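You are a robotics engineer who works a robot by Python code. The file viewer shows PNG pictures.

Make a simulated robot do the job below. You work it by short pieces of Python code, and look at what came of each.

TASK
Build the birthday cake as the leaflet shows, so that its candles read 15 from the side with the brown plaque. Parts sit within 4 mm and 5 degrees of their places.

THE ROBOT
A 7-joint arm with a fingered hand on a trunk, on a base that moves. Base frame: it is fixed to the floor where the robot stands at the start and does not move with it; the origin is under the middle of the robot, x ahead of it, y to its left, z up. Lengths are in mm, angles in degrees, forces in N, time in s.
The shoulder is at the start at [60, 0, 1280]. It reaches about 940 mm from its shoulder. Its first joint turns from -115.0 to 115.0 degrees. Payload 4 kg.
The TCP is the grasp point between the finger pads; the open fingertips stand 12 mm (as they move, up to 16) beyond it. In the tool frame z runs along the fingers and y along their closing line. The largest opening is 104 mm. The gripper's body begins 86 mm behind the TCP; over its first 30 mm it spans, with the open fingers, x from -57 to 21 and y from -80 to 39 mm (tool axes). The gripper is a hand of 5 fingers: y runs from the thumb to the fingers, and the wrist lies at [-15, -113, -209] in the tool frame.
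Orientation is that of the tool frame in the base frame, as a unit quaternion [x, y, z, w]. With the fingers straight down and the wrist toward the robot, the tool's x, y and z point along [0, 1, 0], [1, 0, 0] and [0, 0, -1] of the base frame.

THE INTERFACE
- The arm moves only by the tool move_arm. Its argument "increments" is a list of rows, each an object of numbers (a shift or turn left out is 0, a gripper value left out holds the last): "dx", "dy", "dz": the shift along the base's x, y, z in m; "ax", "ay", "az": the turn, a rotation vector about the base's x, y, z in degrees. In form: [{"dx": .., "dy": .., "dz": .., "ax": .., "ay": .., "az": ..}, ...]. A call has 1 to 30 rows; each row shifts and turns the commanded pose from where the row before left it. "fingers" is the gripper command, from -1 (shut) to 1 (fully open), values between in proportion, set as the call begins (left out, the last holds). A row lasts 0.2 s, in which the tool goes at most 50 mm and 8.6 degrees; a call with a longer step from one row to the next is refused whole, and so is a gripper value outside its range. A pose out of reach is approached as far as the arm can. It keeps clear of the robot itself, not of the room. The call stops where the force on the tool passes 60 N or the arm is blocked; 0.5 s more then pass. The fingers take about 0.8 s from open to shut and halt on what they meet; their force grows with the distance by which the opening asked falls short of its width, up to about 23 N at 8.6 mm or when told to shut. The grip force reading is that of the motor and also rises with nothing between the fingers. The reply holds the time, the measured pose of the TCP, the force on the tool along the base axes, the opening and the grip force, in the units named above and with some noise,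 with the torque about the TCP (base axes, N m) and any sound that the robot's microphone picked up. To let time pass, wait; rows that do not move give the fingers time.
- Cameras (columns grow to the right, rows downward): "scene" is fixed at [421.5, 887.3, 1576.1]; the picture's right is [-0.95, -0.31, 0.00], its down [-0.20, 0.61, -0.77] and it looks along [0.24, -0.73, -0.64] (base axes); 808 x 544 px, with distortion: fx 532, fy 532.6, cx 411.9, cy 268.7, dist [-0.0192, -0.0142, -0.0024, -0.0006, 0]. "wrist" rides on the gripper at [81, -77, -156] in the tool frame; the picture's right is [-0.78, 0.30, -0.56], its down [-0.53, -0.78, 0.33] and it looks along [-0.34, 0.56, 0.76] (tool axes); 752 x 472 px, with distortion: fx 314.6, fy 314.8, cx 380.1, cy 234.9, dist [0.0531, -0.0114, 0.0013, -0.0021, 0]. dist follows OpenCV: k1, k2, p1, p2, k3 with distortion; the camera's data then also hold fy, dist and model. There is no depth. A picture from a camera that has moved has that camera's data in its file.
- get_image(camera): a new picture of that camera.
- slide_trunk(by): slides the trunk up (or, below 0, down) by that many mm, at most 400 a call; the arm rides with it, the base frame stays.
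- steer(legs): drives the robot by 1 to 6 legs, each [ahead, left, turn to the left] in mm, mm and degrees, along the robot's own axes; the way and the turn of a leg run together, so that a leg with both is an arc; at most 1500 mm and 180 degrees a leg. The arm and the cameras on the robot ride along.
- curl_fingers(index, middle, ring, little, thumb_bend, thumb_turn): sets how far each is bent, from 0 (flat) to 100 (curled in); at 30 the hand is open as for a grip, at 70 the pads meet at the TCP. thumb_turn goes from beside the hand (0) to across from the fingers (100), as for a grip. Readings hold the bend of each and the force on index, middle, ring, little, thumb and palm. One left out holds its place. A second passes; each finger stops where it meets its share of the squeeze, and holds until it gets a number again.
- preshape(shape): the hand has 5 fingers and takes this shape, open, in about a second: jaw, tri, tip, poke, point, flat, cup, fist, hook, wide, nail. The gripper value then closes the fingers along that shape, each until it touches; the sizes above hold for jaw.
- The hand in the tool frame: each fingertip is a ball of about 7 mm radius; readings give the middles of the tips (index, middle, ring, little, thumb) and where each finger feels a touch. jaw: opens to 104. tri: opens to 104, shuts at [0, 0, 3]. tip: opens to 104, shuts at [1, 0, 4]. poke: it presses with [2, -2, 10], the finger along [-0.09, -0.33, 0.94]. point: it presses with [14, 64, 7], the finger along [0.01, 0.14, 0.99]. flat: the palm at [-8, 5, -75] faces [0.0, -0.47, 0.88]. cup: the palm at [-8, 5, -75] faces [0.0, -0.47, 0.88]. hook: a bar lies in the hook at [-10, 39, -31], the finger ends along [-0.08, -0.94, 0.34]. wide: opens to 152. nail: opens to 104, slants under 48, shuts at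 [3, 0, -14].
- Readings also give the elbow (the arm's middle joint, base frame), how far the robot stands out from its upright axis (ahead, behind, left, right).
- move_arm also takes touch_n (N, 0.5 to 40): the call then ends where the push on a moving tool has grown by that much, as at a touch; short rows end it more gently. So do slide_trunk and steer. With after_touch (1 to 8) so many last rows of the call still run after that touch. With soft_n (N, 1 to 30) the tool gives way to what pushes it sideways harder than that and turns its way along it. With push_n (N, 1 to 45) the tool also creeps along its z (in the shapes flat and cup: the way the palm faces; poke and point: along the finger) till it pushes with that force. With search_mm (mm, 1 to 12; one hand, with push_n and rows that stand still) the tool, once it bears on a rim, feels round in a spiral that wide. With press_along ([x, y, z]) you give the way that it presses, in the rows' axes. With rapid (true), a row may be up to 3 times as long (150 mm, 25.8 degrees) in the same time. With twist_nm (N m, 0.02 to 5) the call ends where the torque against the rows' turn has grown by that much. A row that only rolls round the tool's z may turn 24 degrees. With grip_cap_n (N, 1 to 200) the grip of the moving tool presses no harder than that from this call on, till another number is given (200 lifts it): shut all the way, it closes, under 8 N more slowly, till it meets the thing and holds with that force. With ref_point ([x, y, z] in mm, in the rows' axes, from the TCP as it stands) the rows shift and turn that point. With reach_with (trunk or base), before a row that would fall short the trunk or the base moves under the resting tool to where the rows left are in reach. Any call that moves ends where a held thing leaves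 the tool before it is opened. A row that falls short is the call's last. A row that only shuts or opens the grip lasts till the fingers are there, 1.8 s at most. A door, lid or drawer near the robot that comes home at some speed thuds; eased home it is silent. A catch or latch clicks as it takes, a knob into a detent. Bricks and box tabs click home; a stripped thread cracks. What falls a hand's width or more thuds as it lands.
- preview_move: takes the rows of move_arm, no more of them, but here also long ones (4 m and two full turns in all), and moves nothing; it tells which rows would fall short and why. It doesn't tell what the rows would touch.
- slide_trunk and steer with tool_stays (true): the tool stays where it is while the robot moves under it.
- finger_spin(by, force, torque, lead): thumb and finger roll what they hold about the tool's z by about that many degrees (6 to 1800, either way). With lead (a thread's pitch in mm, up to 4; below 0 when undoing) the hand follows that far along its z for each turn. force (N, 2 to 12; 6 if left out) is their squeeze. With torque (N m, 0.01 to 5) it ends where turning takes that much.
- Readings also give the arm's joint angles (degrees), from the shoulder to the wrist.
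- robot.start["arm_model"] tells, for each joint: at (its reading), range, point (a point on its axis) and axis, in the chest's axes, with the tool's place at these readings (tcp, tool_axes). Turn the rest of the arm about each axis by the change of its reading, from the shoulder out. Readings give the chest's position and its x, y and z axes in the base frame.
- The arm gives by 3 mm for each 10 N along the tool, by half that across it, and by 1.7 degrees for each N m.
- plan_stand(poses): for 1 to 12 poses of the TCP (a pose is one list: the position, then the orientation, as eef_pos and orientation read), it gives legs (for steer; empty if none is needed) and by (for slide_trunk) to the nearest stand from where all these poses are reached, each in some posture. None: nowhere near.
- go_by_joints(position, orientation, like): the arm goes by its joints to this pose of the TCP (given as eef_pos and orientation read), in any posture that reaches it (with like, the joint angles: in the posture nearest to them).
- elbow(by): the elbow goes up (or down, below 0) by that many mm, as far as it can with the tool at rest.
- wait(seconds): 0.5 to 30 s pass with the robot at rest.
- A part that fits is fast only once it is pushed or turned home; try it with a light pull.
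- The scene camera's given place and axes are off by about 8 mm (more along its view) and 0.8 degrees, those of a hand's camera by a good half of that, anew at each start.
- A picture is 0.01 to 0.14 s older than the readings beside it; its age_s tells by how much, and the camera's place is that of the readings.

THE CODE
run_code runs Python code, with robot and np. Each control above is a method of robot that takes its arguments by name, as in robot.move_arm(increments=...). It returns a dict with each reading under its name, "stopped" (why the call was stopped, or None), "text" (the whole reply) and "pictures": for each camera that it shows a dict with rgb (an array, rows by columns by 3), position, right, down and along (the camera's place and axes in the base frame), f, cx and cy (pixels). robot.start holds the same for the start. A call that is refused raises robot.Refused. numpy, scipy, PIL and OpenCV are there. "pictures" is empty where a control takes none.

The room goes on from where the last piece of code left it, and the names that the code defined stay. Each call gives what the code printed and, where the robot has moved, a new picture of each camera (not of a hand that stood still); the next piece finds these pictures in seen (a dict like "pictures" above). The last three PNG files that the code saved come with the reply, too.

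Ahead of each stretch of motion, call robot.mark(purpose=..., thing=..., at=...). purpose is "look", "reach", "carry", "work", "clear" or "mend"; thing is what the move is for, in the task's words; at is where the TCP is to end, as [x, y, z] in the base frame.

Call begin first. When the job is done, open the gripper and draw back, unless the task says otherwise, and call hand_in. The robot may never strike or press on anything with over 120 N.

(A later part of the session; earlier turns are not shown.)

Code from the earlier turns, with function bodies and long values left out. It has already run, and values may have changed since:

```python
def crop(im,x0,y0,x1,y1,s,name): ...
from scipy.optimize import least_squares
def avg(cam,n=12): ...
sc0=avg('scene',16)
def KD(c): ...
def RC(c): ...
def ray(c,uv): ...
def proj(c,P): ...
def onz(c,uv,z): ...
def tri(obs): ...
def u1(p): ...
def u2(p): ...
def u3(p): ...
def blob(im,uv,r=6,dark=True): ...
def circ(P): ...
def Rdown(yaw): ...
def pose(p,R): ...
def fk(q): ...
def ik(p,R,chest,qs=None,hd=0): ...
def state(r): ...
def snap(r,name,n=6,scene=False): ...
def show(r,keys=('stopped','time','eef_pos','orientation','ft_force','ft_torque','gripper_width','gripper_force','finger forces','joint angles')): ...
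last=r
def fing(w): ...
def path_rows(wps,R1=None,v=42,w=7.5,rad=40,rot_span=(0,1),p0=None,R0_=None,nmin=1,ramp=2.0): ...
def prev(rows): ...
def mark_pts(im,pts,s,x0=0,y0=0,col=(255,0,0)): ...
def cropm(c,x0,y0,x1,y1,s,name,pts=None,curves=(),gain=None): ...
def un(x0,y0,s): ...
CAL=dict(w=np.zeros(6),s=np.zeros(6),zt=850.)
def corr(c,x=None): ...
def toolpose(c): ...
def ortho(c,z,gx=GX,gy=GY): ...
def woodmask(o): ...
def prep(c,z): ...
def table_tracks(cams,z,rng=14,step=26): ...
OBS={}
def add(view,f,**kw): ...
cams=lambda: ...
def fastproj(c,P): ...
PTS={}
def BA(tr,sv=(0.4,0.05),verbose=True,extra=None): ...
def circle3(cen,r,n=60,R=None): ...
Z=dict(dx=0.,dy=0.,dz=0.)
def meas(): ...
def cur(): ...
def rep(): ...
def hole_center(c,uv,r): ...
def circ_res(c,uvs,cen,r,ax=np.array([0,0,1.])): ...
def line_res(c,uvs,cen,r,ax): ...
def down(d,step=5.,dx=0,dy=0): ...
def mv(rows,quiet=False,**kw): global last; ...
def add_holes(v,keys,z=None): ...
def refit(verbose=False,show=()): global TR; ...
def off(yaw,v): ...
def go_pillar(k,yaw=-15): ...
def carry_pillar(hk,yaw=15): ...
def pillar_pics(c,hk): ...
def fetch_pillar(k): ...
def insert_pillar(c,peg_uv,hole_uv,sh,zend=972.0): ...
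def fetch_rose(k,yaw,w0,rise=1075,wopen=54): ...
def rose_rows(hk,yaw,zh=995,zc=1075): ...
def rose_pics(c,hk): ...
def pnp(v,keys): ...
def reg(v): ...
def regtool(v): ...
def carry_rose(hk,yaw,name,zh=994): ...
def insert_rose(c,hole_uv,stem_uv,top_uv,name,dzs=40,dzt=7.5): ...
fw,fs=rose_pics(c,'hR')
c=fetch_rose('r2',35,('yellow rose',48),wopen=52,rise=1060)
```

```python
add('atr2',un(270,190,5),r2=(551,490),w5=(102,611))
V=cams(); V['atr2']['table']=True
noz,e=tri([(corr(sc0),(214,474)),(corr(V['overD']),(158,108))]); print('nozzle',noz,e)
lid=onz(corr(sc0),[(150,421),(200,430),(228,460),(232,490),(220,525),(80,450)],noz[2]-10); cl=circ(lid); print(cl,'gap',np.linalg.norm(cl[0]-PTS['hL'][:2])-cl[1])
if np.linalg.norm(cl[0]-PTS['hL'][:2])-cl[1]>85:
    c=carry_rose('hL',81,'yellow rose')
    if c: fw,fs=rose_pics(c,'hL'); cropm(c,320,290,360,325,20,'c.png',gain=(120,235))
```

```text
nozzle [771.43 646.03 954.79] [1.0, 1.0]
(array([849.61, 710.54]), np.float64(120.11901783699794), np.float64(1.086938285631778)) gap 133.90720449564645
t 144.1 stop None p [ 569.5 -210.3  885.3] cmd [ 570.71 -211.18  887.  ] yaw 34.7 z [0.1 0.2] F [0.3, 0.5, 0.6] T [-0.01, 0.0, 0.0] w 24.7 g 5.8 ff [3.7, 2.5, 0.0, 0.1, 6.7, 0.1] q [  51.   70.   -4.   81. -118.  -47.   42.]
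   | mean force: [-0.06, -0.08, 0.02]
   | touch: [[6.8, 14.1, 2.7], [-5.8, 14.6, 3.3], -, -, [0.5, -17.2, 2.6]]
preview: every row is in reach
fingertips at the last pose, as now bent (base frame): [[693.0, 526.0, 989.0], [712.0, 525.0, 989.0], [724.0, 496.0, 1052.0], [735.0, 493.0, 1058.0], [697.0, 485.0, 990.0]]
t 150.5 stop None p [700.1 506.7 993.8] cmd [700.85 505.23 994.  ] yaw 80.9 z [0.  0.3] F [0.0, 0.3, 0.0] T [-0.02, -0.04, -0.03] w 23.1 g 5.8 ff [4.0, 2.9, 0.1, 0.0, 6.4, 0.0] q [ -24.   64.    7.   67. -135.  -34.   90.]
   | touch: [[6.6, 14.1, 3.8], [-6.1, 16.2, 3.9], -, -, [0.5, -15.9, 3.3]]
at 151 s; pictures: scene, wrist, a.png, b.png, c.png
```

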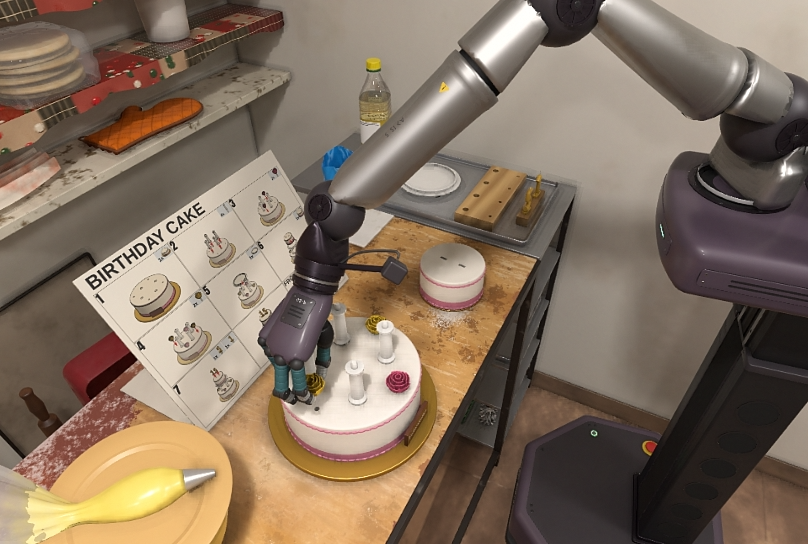

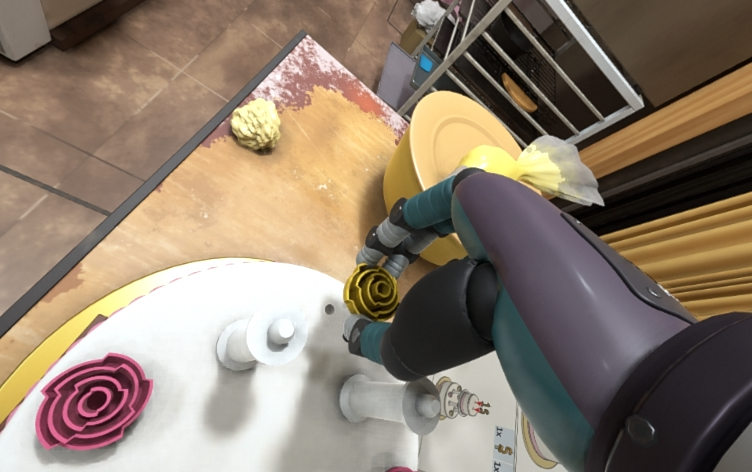

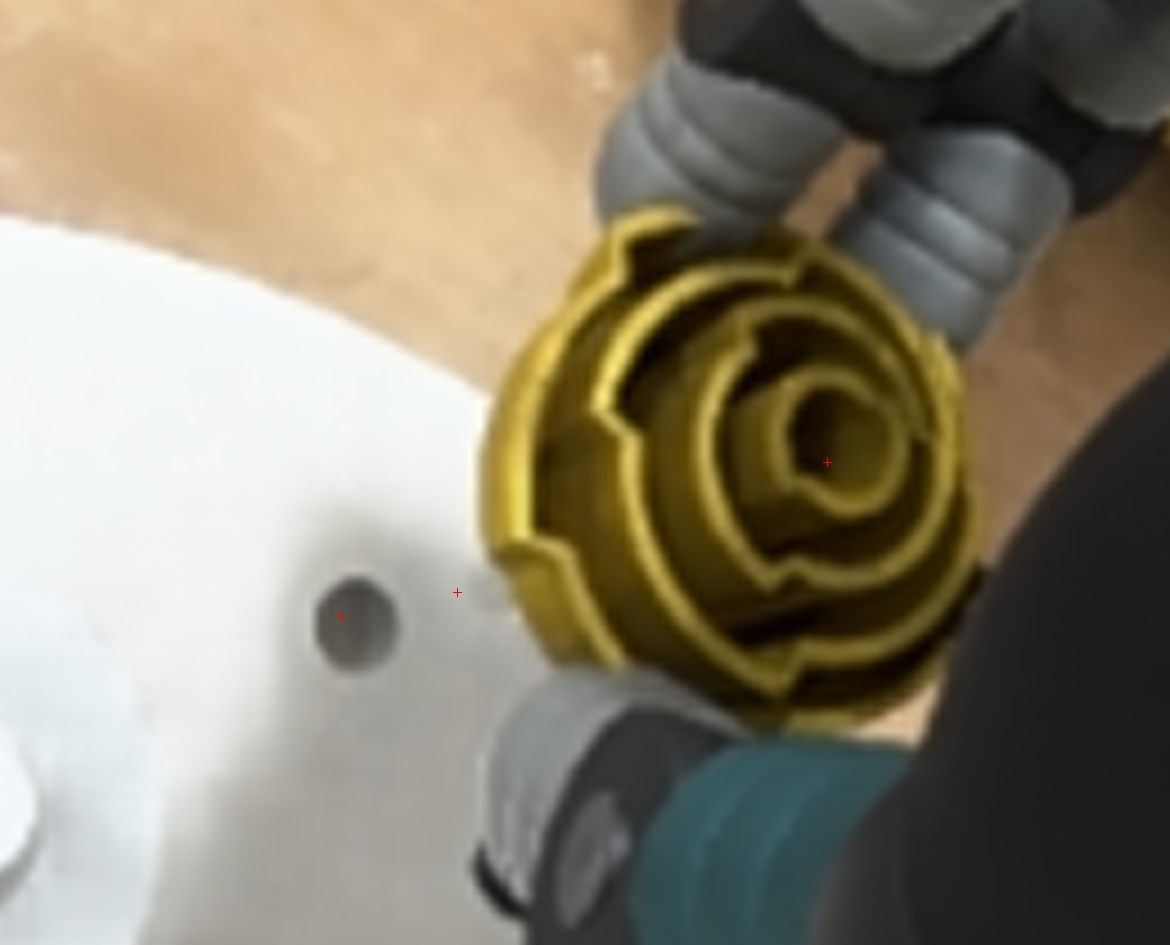

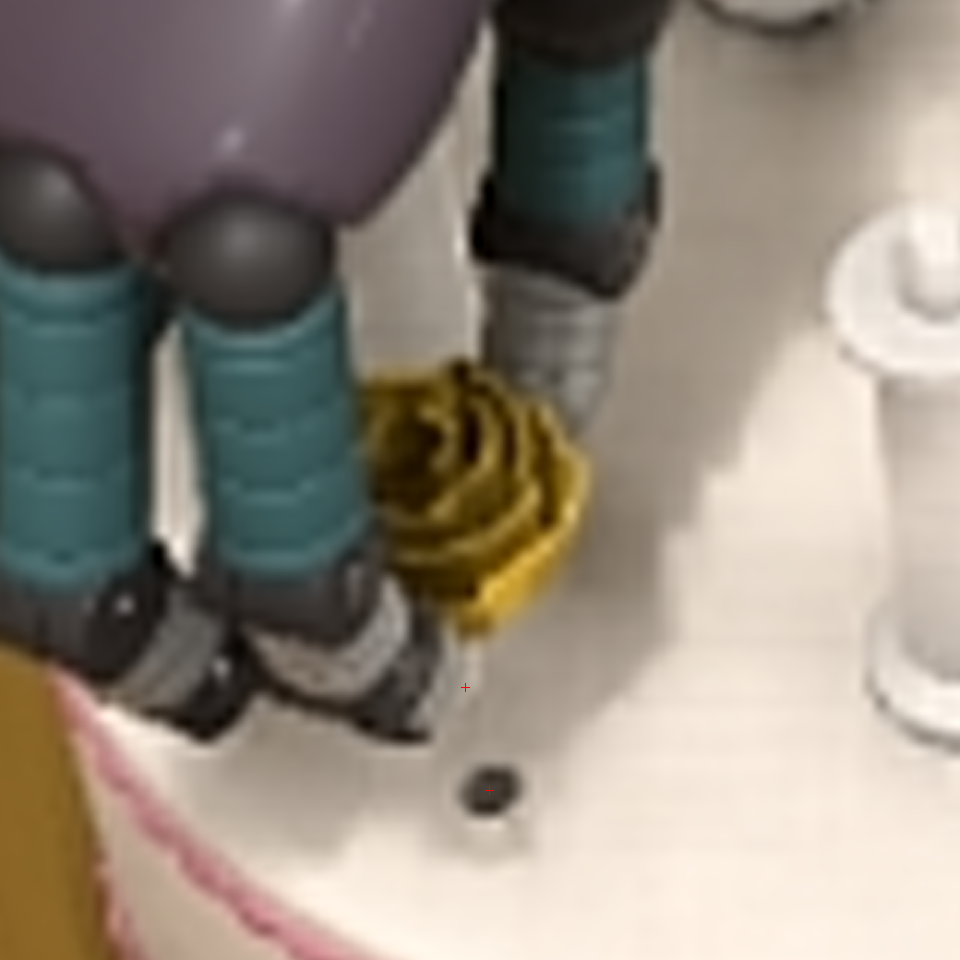

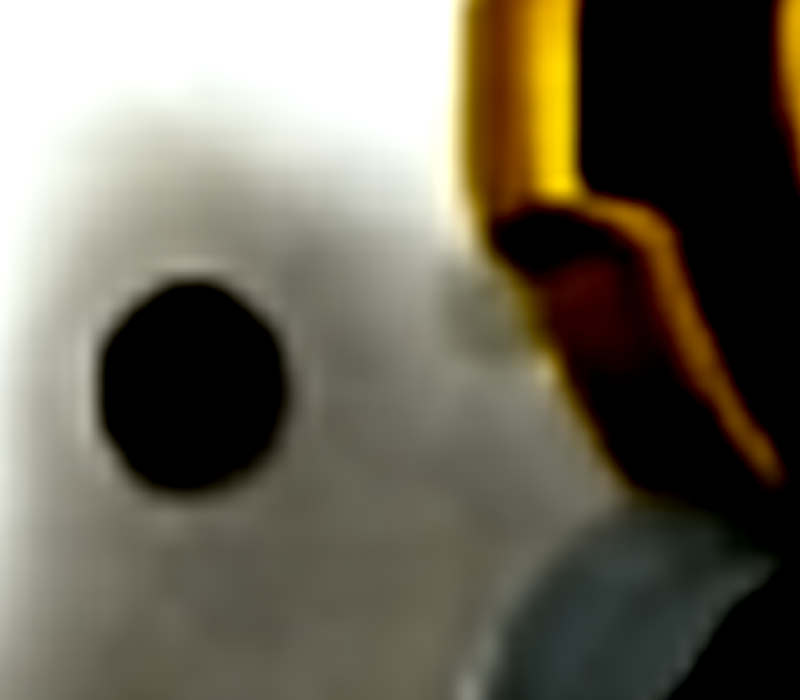

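```python
insert_rose(c,(357,624),(500,586),(838,441),'yellow rose',dzs=39,dzt=8.5)
c=snap(last,'inL',scene=True,n=8); fw,fs=rose_pics(c,'hL')
```

```text
stem->hole [-1.94 -0.46] top->hole [-0.67 -1.4 ]
t 153.6 stop None p [700.1 505.7 949.5] cmd [699.55 504.3  949.  ] yaw 80.9 z [-0.1  0.5] F [-0.7, 0.0, 2.9] T [0.02, 0.02, 0.01] w 23.2 g 8.0 ff [4.7, 2.8, 0.0, 0.0, 7.8, 0.1] q [ -23.   70.    9.   65. -134.  -31.   87.]
   | touch: [[7.9, 13.7, 3.6], [-5.2, 15.8, 3.5], -, -, [0.3, -17.0, 3.2]]
at 154 s; pictures: scene, wrist, a.png, b.png
```

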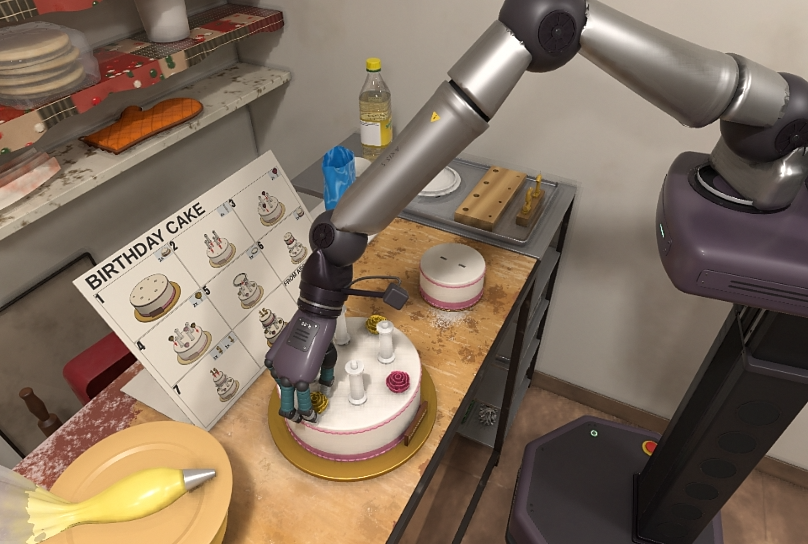

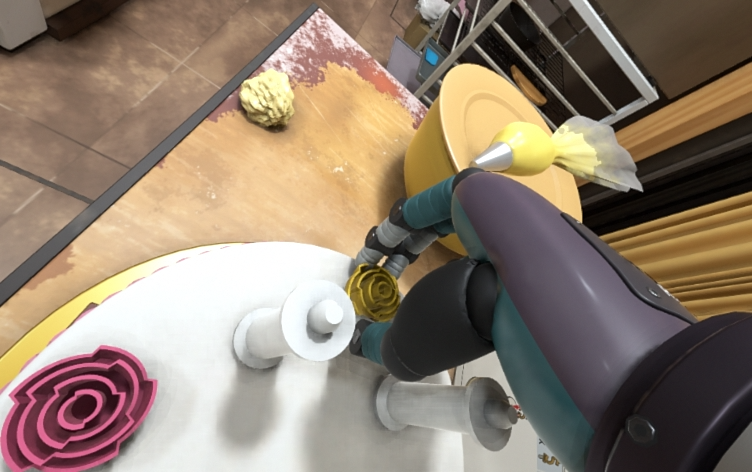

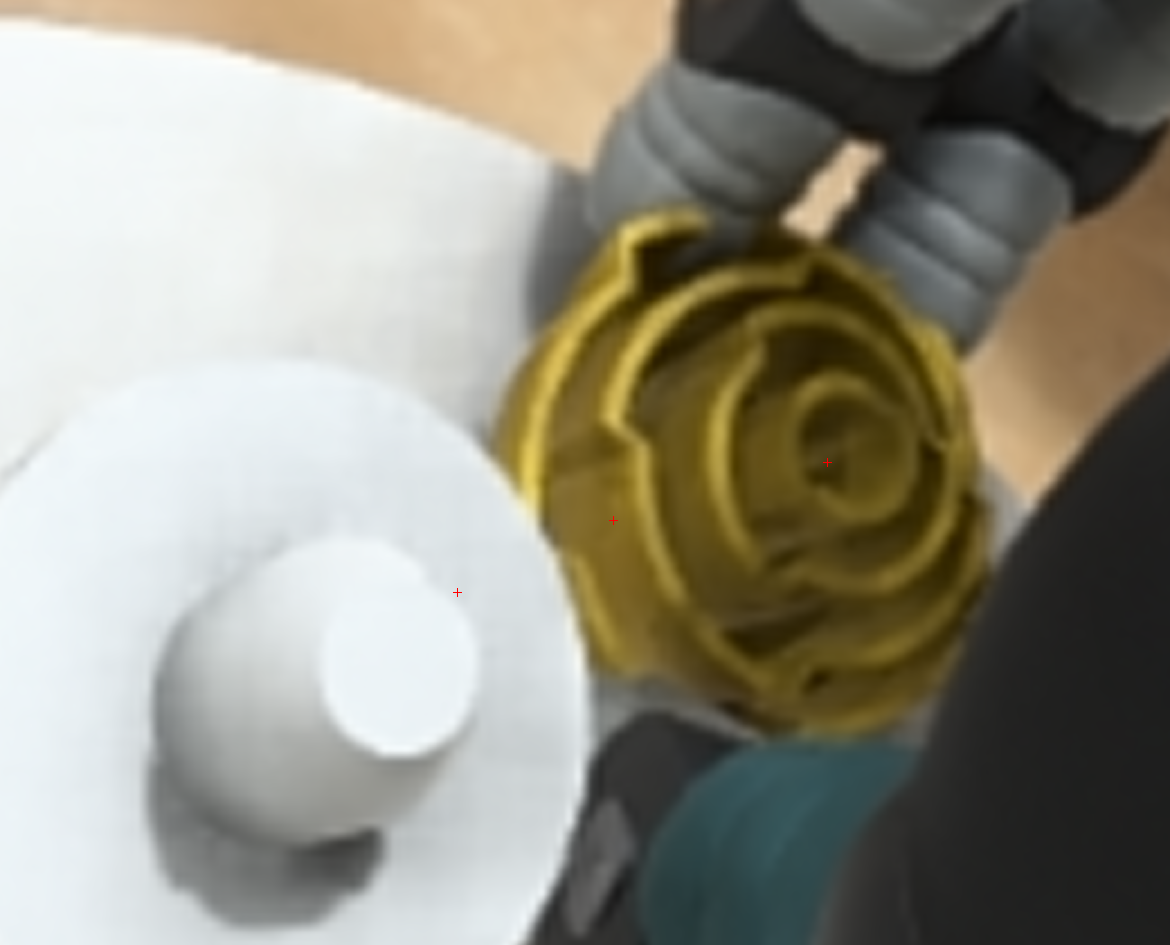

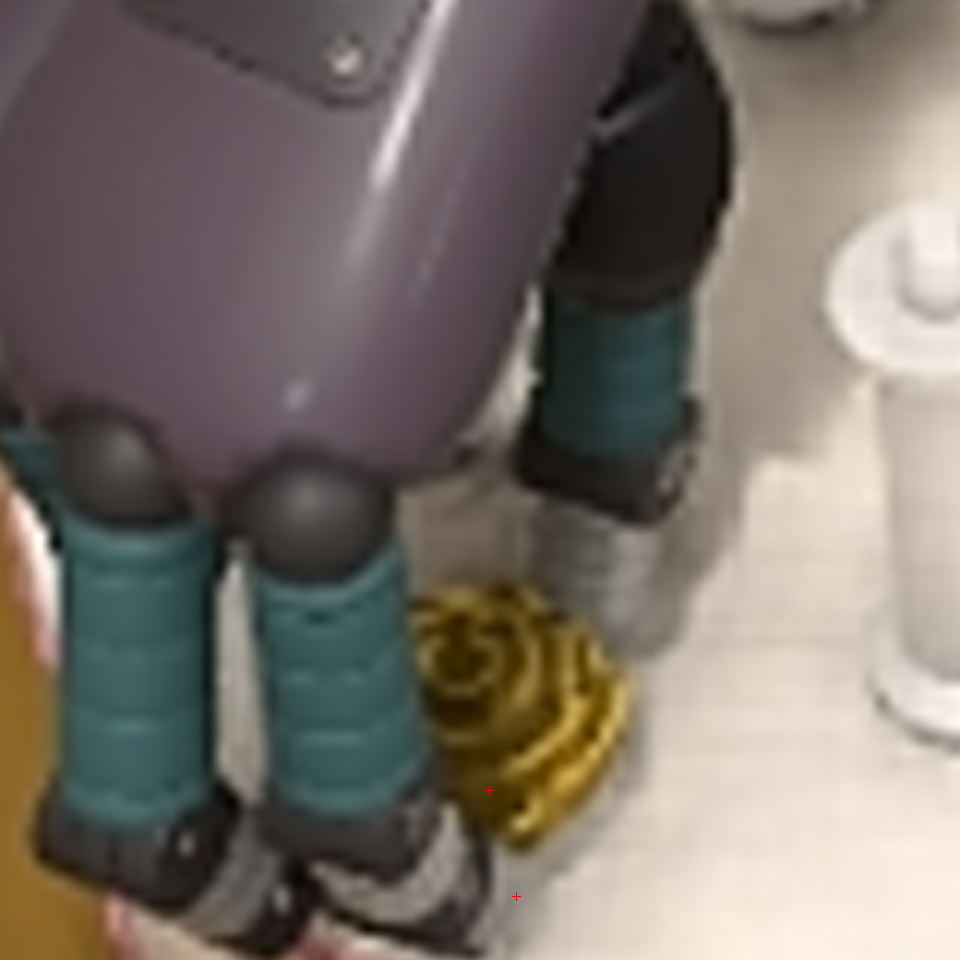

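```python
V=cams()
OBS['hL']['nearL']=hole_center(V['nearL'],un(290,240,9)((357,624)),9)
OBS['hR']['nearR']=hole_center(V['nearR'],un(290,240,9)((364,634)),9); OBS['hL']['nearR']=hole_center(V['nearR'],(55,165),15)
OBS['hK']['nearK']=hole_center(V['nearK'],un(290,240,9)((361,615)),9); OBS['hL']['nearK']=hole_center(V['nearK'],(105,393),16)
V['nearL']['table']=True; V['atr1']['table']=True
refit(show=['hA','hB','hC','hD','s1','s2','w1','w5']); print(CAL)
cropm(V['atr1'],325,10,485,175,8,'a.png',gain=(60,235))
cropm(V['atp3'],230,70,415,250,7,'b.png',gain=(60,215))
cropm(c['scene'] if False else V['atr2']['scene'],392,155,468,205,16,'c.png',gain=(40,230))
```

```text
hA [639.63 384.57 934.05]
hB [652.6  467.63 934.33]
hC [723.07 370.89 933.34]
hD [735.75 454.52 934.09]
s1 [629.21  90.91 910.95]
s2 [588.65 102.05 910.97]
w1 [ 491.18 -276.4   937.79]
w5 [ 503.79 -197.49  937.95]
{'w': array([ 5.39,  1.22,  4.19, -0.32, -0.59, -0.11]), 's': array([-9.13, -1.65,  1.27, -0.43, -0.05, -0.14]), 'zt': np.float64(839.0886669264527)}
at 154 s; pictures: a.png, b.png, c.png
```

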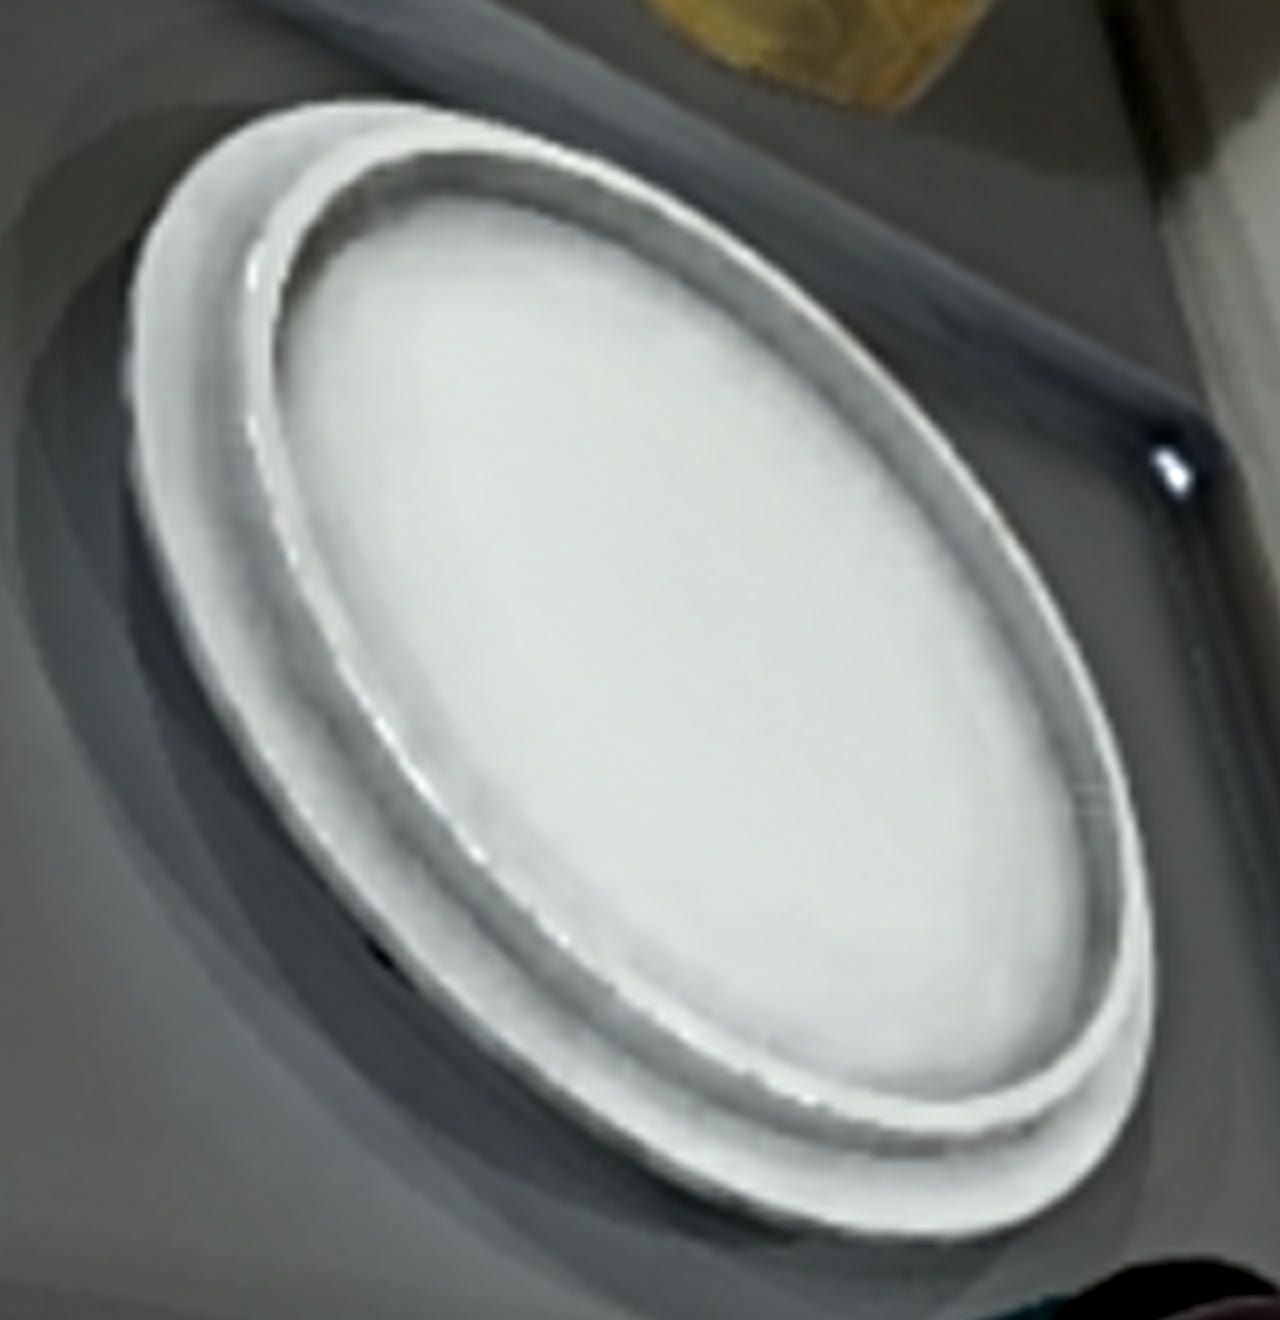

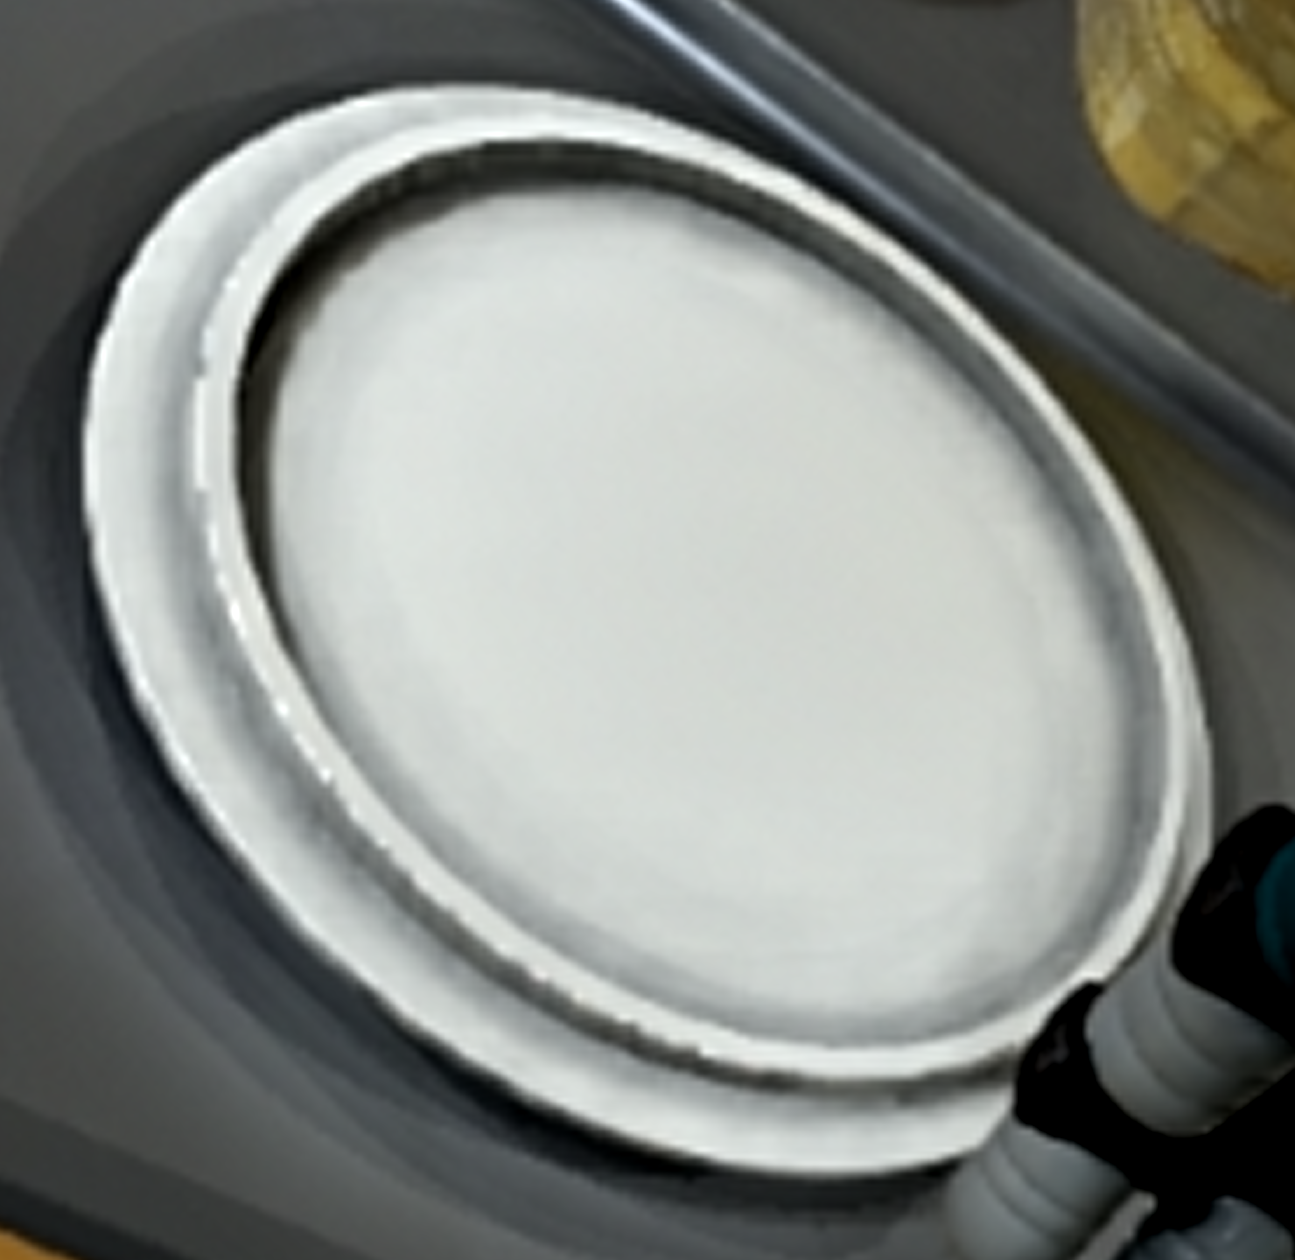

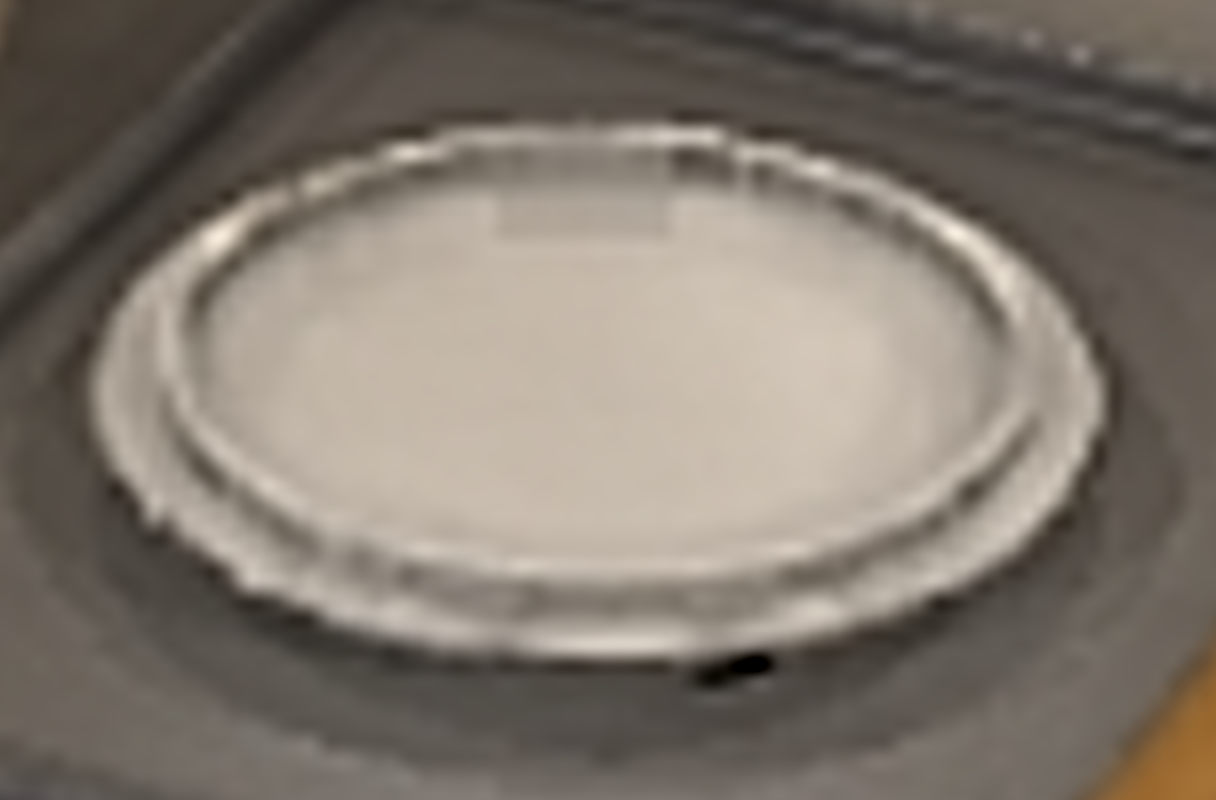

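```python
fA=un(325,10,8); fB=un(230,70,7); fC=un(150,30,5); fS=un(392,155,16)
E={'inner':[('atr1',fA,[(275,360),(300,240),(370,172),(470,152),(600,190),(800,320),(960,500),(1080,720),(1120,880),(1100,1000),(1040,1075),(950,1100),(820,1080),(600,950),(400,720),(300,510)]),
            ('atp3',fB,[(235,430),(270,300),(380,178),(540,138),(750,185),(950,330),(1120,570),(1168,750),(1130,900),(850,1046),(600,995),(380,815),(270,620)]),
            ('atp4',fC,[(128,260),(170,135),(260,68),(400,42),(600,80),(800,215),(930,390),(966,540),(930,660),(830,730),(700,748),(500,700),(300,575),(170,410)])],
   'outer':[('atr1',fA,[(246,350),(285,560),(400,780),(600,985),(800,1105),(950,1135),(1060,1100)]),
            ('atp3',fB,[(197,450),(230,620),(320,780),(520,975),(700,1060),(860,1081)]),
            ('atp4',fC,[(700,775),(850,750),(950,665),(500,728),(300,620),(95,270)])],
   'flange':[('atr1',fA,[(135,300),(170,200),(250,125),(360,100),(1155,1000),(1130,1110),(1050,1200)]),
            ('atp3',fB,[(85,430),(130,250),(260,130),(460,85),(1212,780)]),
            ('atp4',fC,[(5,280),(60,100),(200,20),(330,4),(1000,660),(1015,570),(900,790)])],
   'floor':[('atr1',fA,[(470,192),(600,235),(800,392),(950,570),(1075,830)]),('atp3',fB,[(560,180),(750,228),(900,335)]),('atp4',fC,[(400,87),(600,125)])]}
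def fres(x):
    r=[]
    for (k,L),(rr,z) in zip(E.items(),[(x[2],x[3]),(x[4],x[3]),(x[5],x[6]),(x[2],x[7])]):
        for n,f_,pts in L: r.append(circ_res(reg(V[n]),[f_(q) for q in pts],np.array([x[0],x[1],z]),rr))
    return np.concatenate(r)
s=least_squares(fres,[770,-280,66,870,70,82,862,862],loss='soft_l1',f_scale=.5); print('cx,cy,rin,ztop,rout,rfl,zfl,zfloor',s.x,np.std(s.fun))
PL=s.x.copy()
cs=corr(sc0)
for z in (841,843,845):
    a=onz(cs,[fS((700,678)),fS((770,660)),fS((735,672))],z)[:,:2]-PL[:2]; b=onz(reg(V['atr1']),[fA((372,950)),fA((415,992)),fA((392,972))],z)[:,:2]-PL[:2]
    print(z,'scene',np.linalg.norm(a,axis=1),np.degrees(np.arctan2(a[:,1],a[:,0])),'wrist',np.linalg.norm(b,axis=1),np.degrees(np.arctan2(b[:,1],b[:,0])))
cen=np.mean([PTS[k] for k in('hA','hB','hC','hD')],0); print(cen,[ (round(np.linalg.norm((PTS[k]-cen)[:2]),1),round(np.degrees(np.arctan2(*(PTS[k]-cen)[1::-1])),1)) for k in('hA','hB','hC','hD','hF','hK','hL','hR')])
u=[proj(cs,circle3(np.array([PL[0],PL[1],z]),r,80)) for z,r in((PL[3],PL[4]),(PL[6],PL[5]))]
cropm(sc0,392,155,468,205,16,'c.png',proj(cs,[[PL[0]+69*np.cos(a),PL[1]+69*np.sin(a),842] for a in np.radians([125.7,35.7])]),u,gain=(40,230))
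```

```text
cx,cy,rin,ztop,rout,rfl,zfl,zfloor [ 770.15 -277.24   67.54  864.48   71.98   81.82  858.18  857.19] 1.0613353875233615
841 scene [64.51 63.26 64.4 ] [122.11 133.29 127.35] wrist [66.38 65.81 66.33] [124.79 130.73 127.7 ]
843 scene [67.51 66.05 67.32] [121.34 131.99 126.34] wrist [68.78 68.23 68.74] [125.02 130.69 127.8 ]
845 scene [70.53 68.86 70.25] [120.64 130.79 125.41] wrist [71.18 70.65 71.15] [125.23 130.66 127.9 ]
[687.76 419.4  933.95] [(np.float64(59.4), np.float64(-144.1)), (np.float64(59.7), np.float64(126.1)), (np.float64(60.0), np.float64(-54.0)), (np.float64(59.5), np.float64(36.2)), (np.float64(86.0), np.float64(171.0)), (np.float64(86.0), np.float64(-8.7)), (np.float64(86.2), np.float64(81.0)), (np.float64(86.0), np.float64(-98.9))]
at 154 s; pictures: c.png
```

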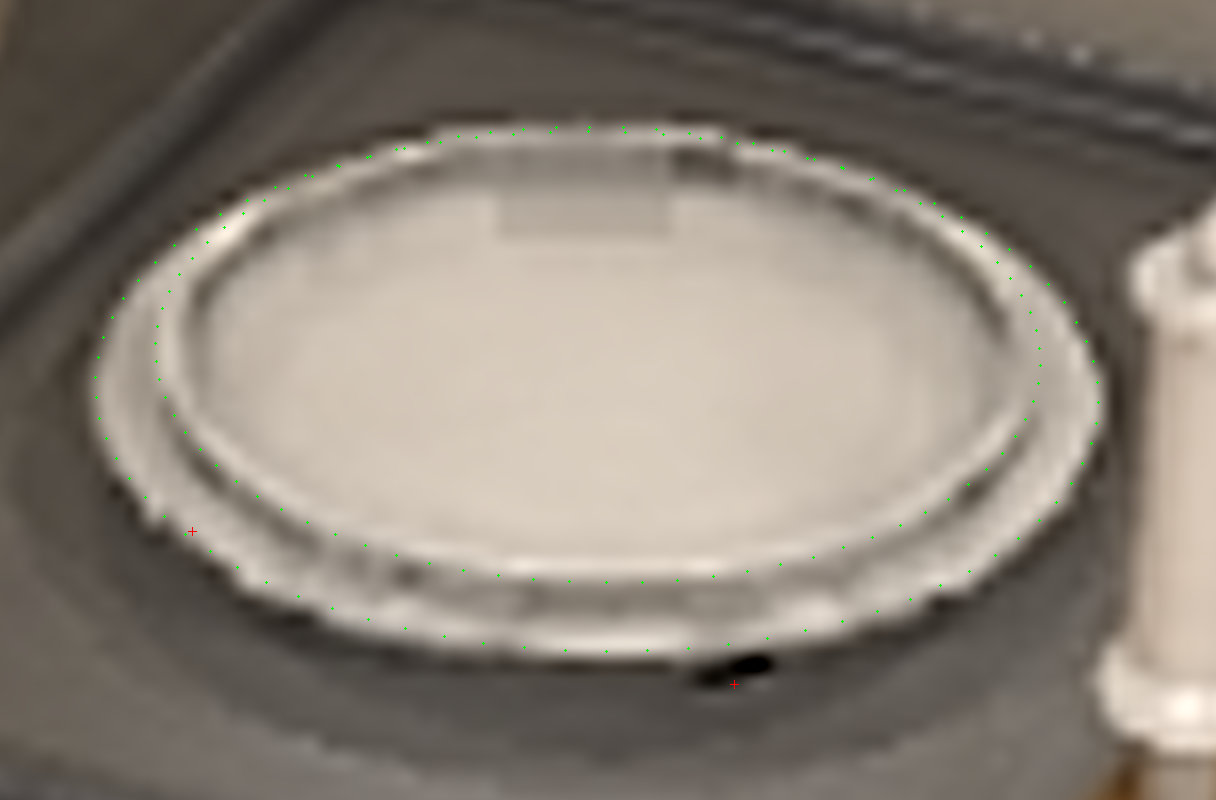

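```python
p=cur()[0]; g=np.array([PL[0]+1,PL[1]+4,915.])
rows=path_rows([[p[0],p[1],1075],[735,100,1070],[g[0],g[1],1000],g],Rdown(-15),v=46,rad=45,rot_span=(.17,.8),ramp=2.5); print(len(rows))
if 'every row is in reach' in prev(rows):
    robot.mark(purpose='clear',thing='yellow rose',at=p.tolist())
    mv([Z],fingers=fing(48),quiet=True)
    robot.mark(purpose='reach',thing='plate',at=[float(g[0]),float(g[1]),852])
    mv(rows)
    last=robot.preshape(shape='wide'); rep(); print(last['fingertips'],last['bend'])
    c=snap(last,'overPl',scene=True,n=10); cc=corr(c); p,R=toolpose(c)
    cropm(c,200,120,560,472,3.5,'a.png',proj(cc,p+R.apply(c['st']['tips'])),[proj(cc,circle3(np.array([PL[0],PL[1],PL[3]]),PL[4],100))])
    cropm(c['scene'],380,90,510,210,9,'b.png')
    cropm(c['scene'],270,280,430,440,6,'c.png')
```

```text
24
preview: every row is in reach
fingertips at the last pose, as now bent (base frame): [[791.0, -267.0, 911.0], [788.0, -285.0, 911.0], [759.0, -295.0, 980.0], [756.0, -306.0, 985.0], [750.0, -266.0, 912.0]]
t 161.3 stop None p [ 770.2 -270.7  914.7] cmd [ 771.15 -273.24  915.  ] yaw -15.0 z [-0.1  0.1] F [0.5, -0.5, 0.2] T [-0.03, 0.03, 0.01] w 48.0 g 0.0 ff [0.0, 0.0, 0.1, 0.0, 0.0, 0.0] q [  32.   77.  -14.   56. -110.  -24.  105.]
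t 162.2 stop None p [ 770.3 -270.7  914.7] cmd [ 771.15 -273.24  915.  ] yaw -15.0 z [-0.1  0.1] F [-1.0, -0.3, -0.5] T [0.0, 0.0, 0.01] w 148.2 g 0.1 ff [0.1, 0.0, 0.0, 0.0, 0.0, 0.0] q [  32.   77.  -14.   56. -110.  -24.  105.]
[[6.4, 79.9, -12.7], [-10.7, 80.2, -12.3], [-29.2, 72.4, -10.7], [-46.8, 69.5, -28.3], [-1.2, -81.7, -12.5]] [16.0, 18.0, 21.0, 14.0, 0.0, 100.0]
at 162 s; pictures: scene, wrist, a.png, b.png, c.png
```

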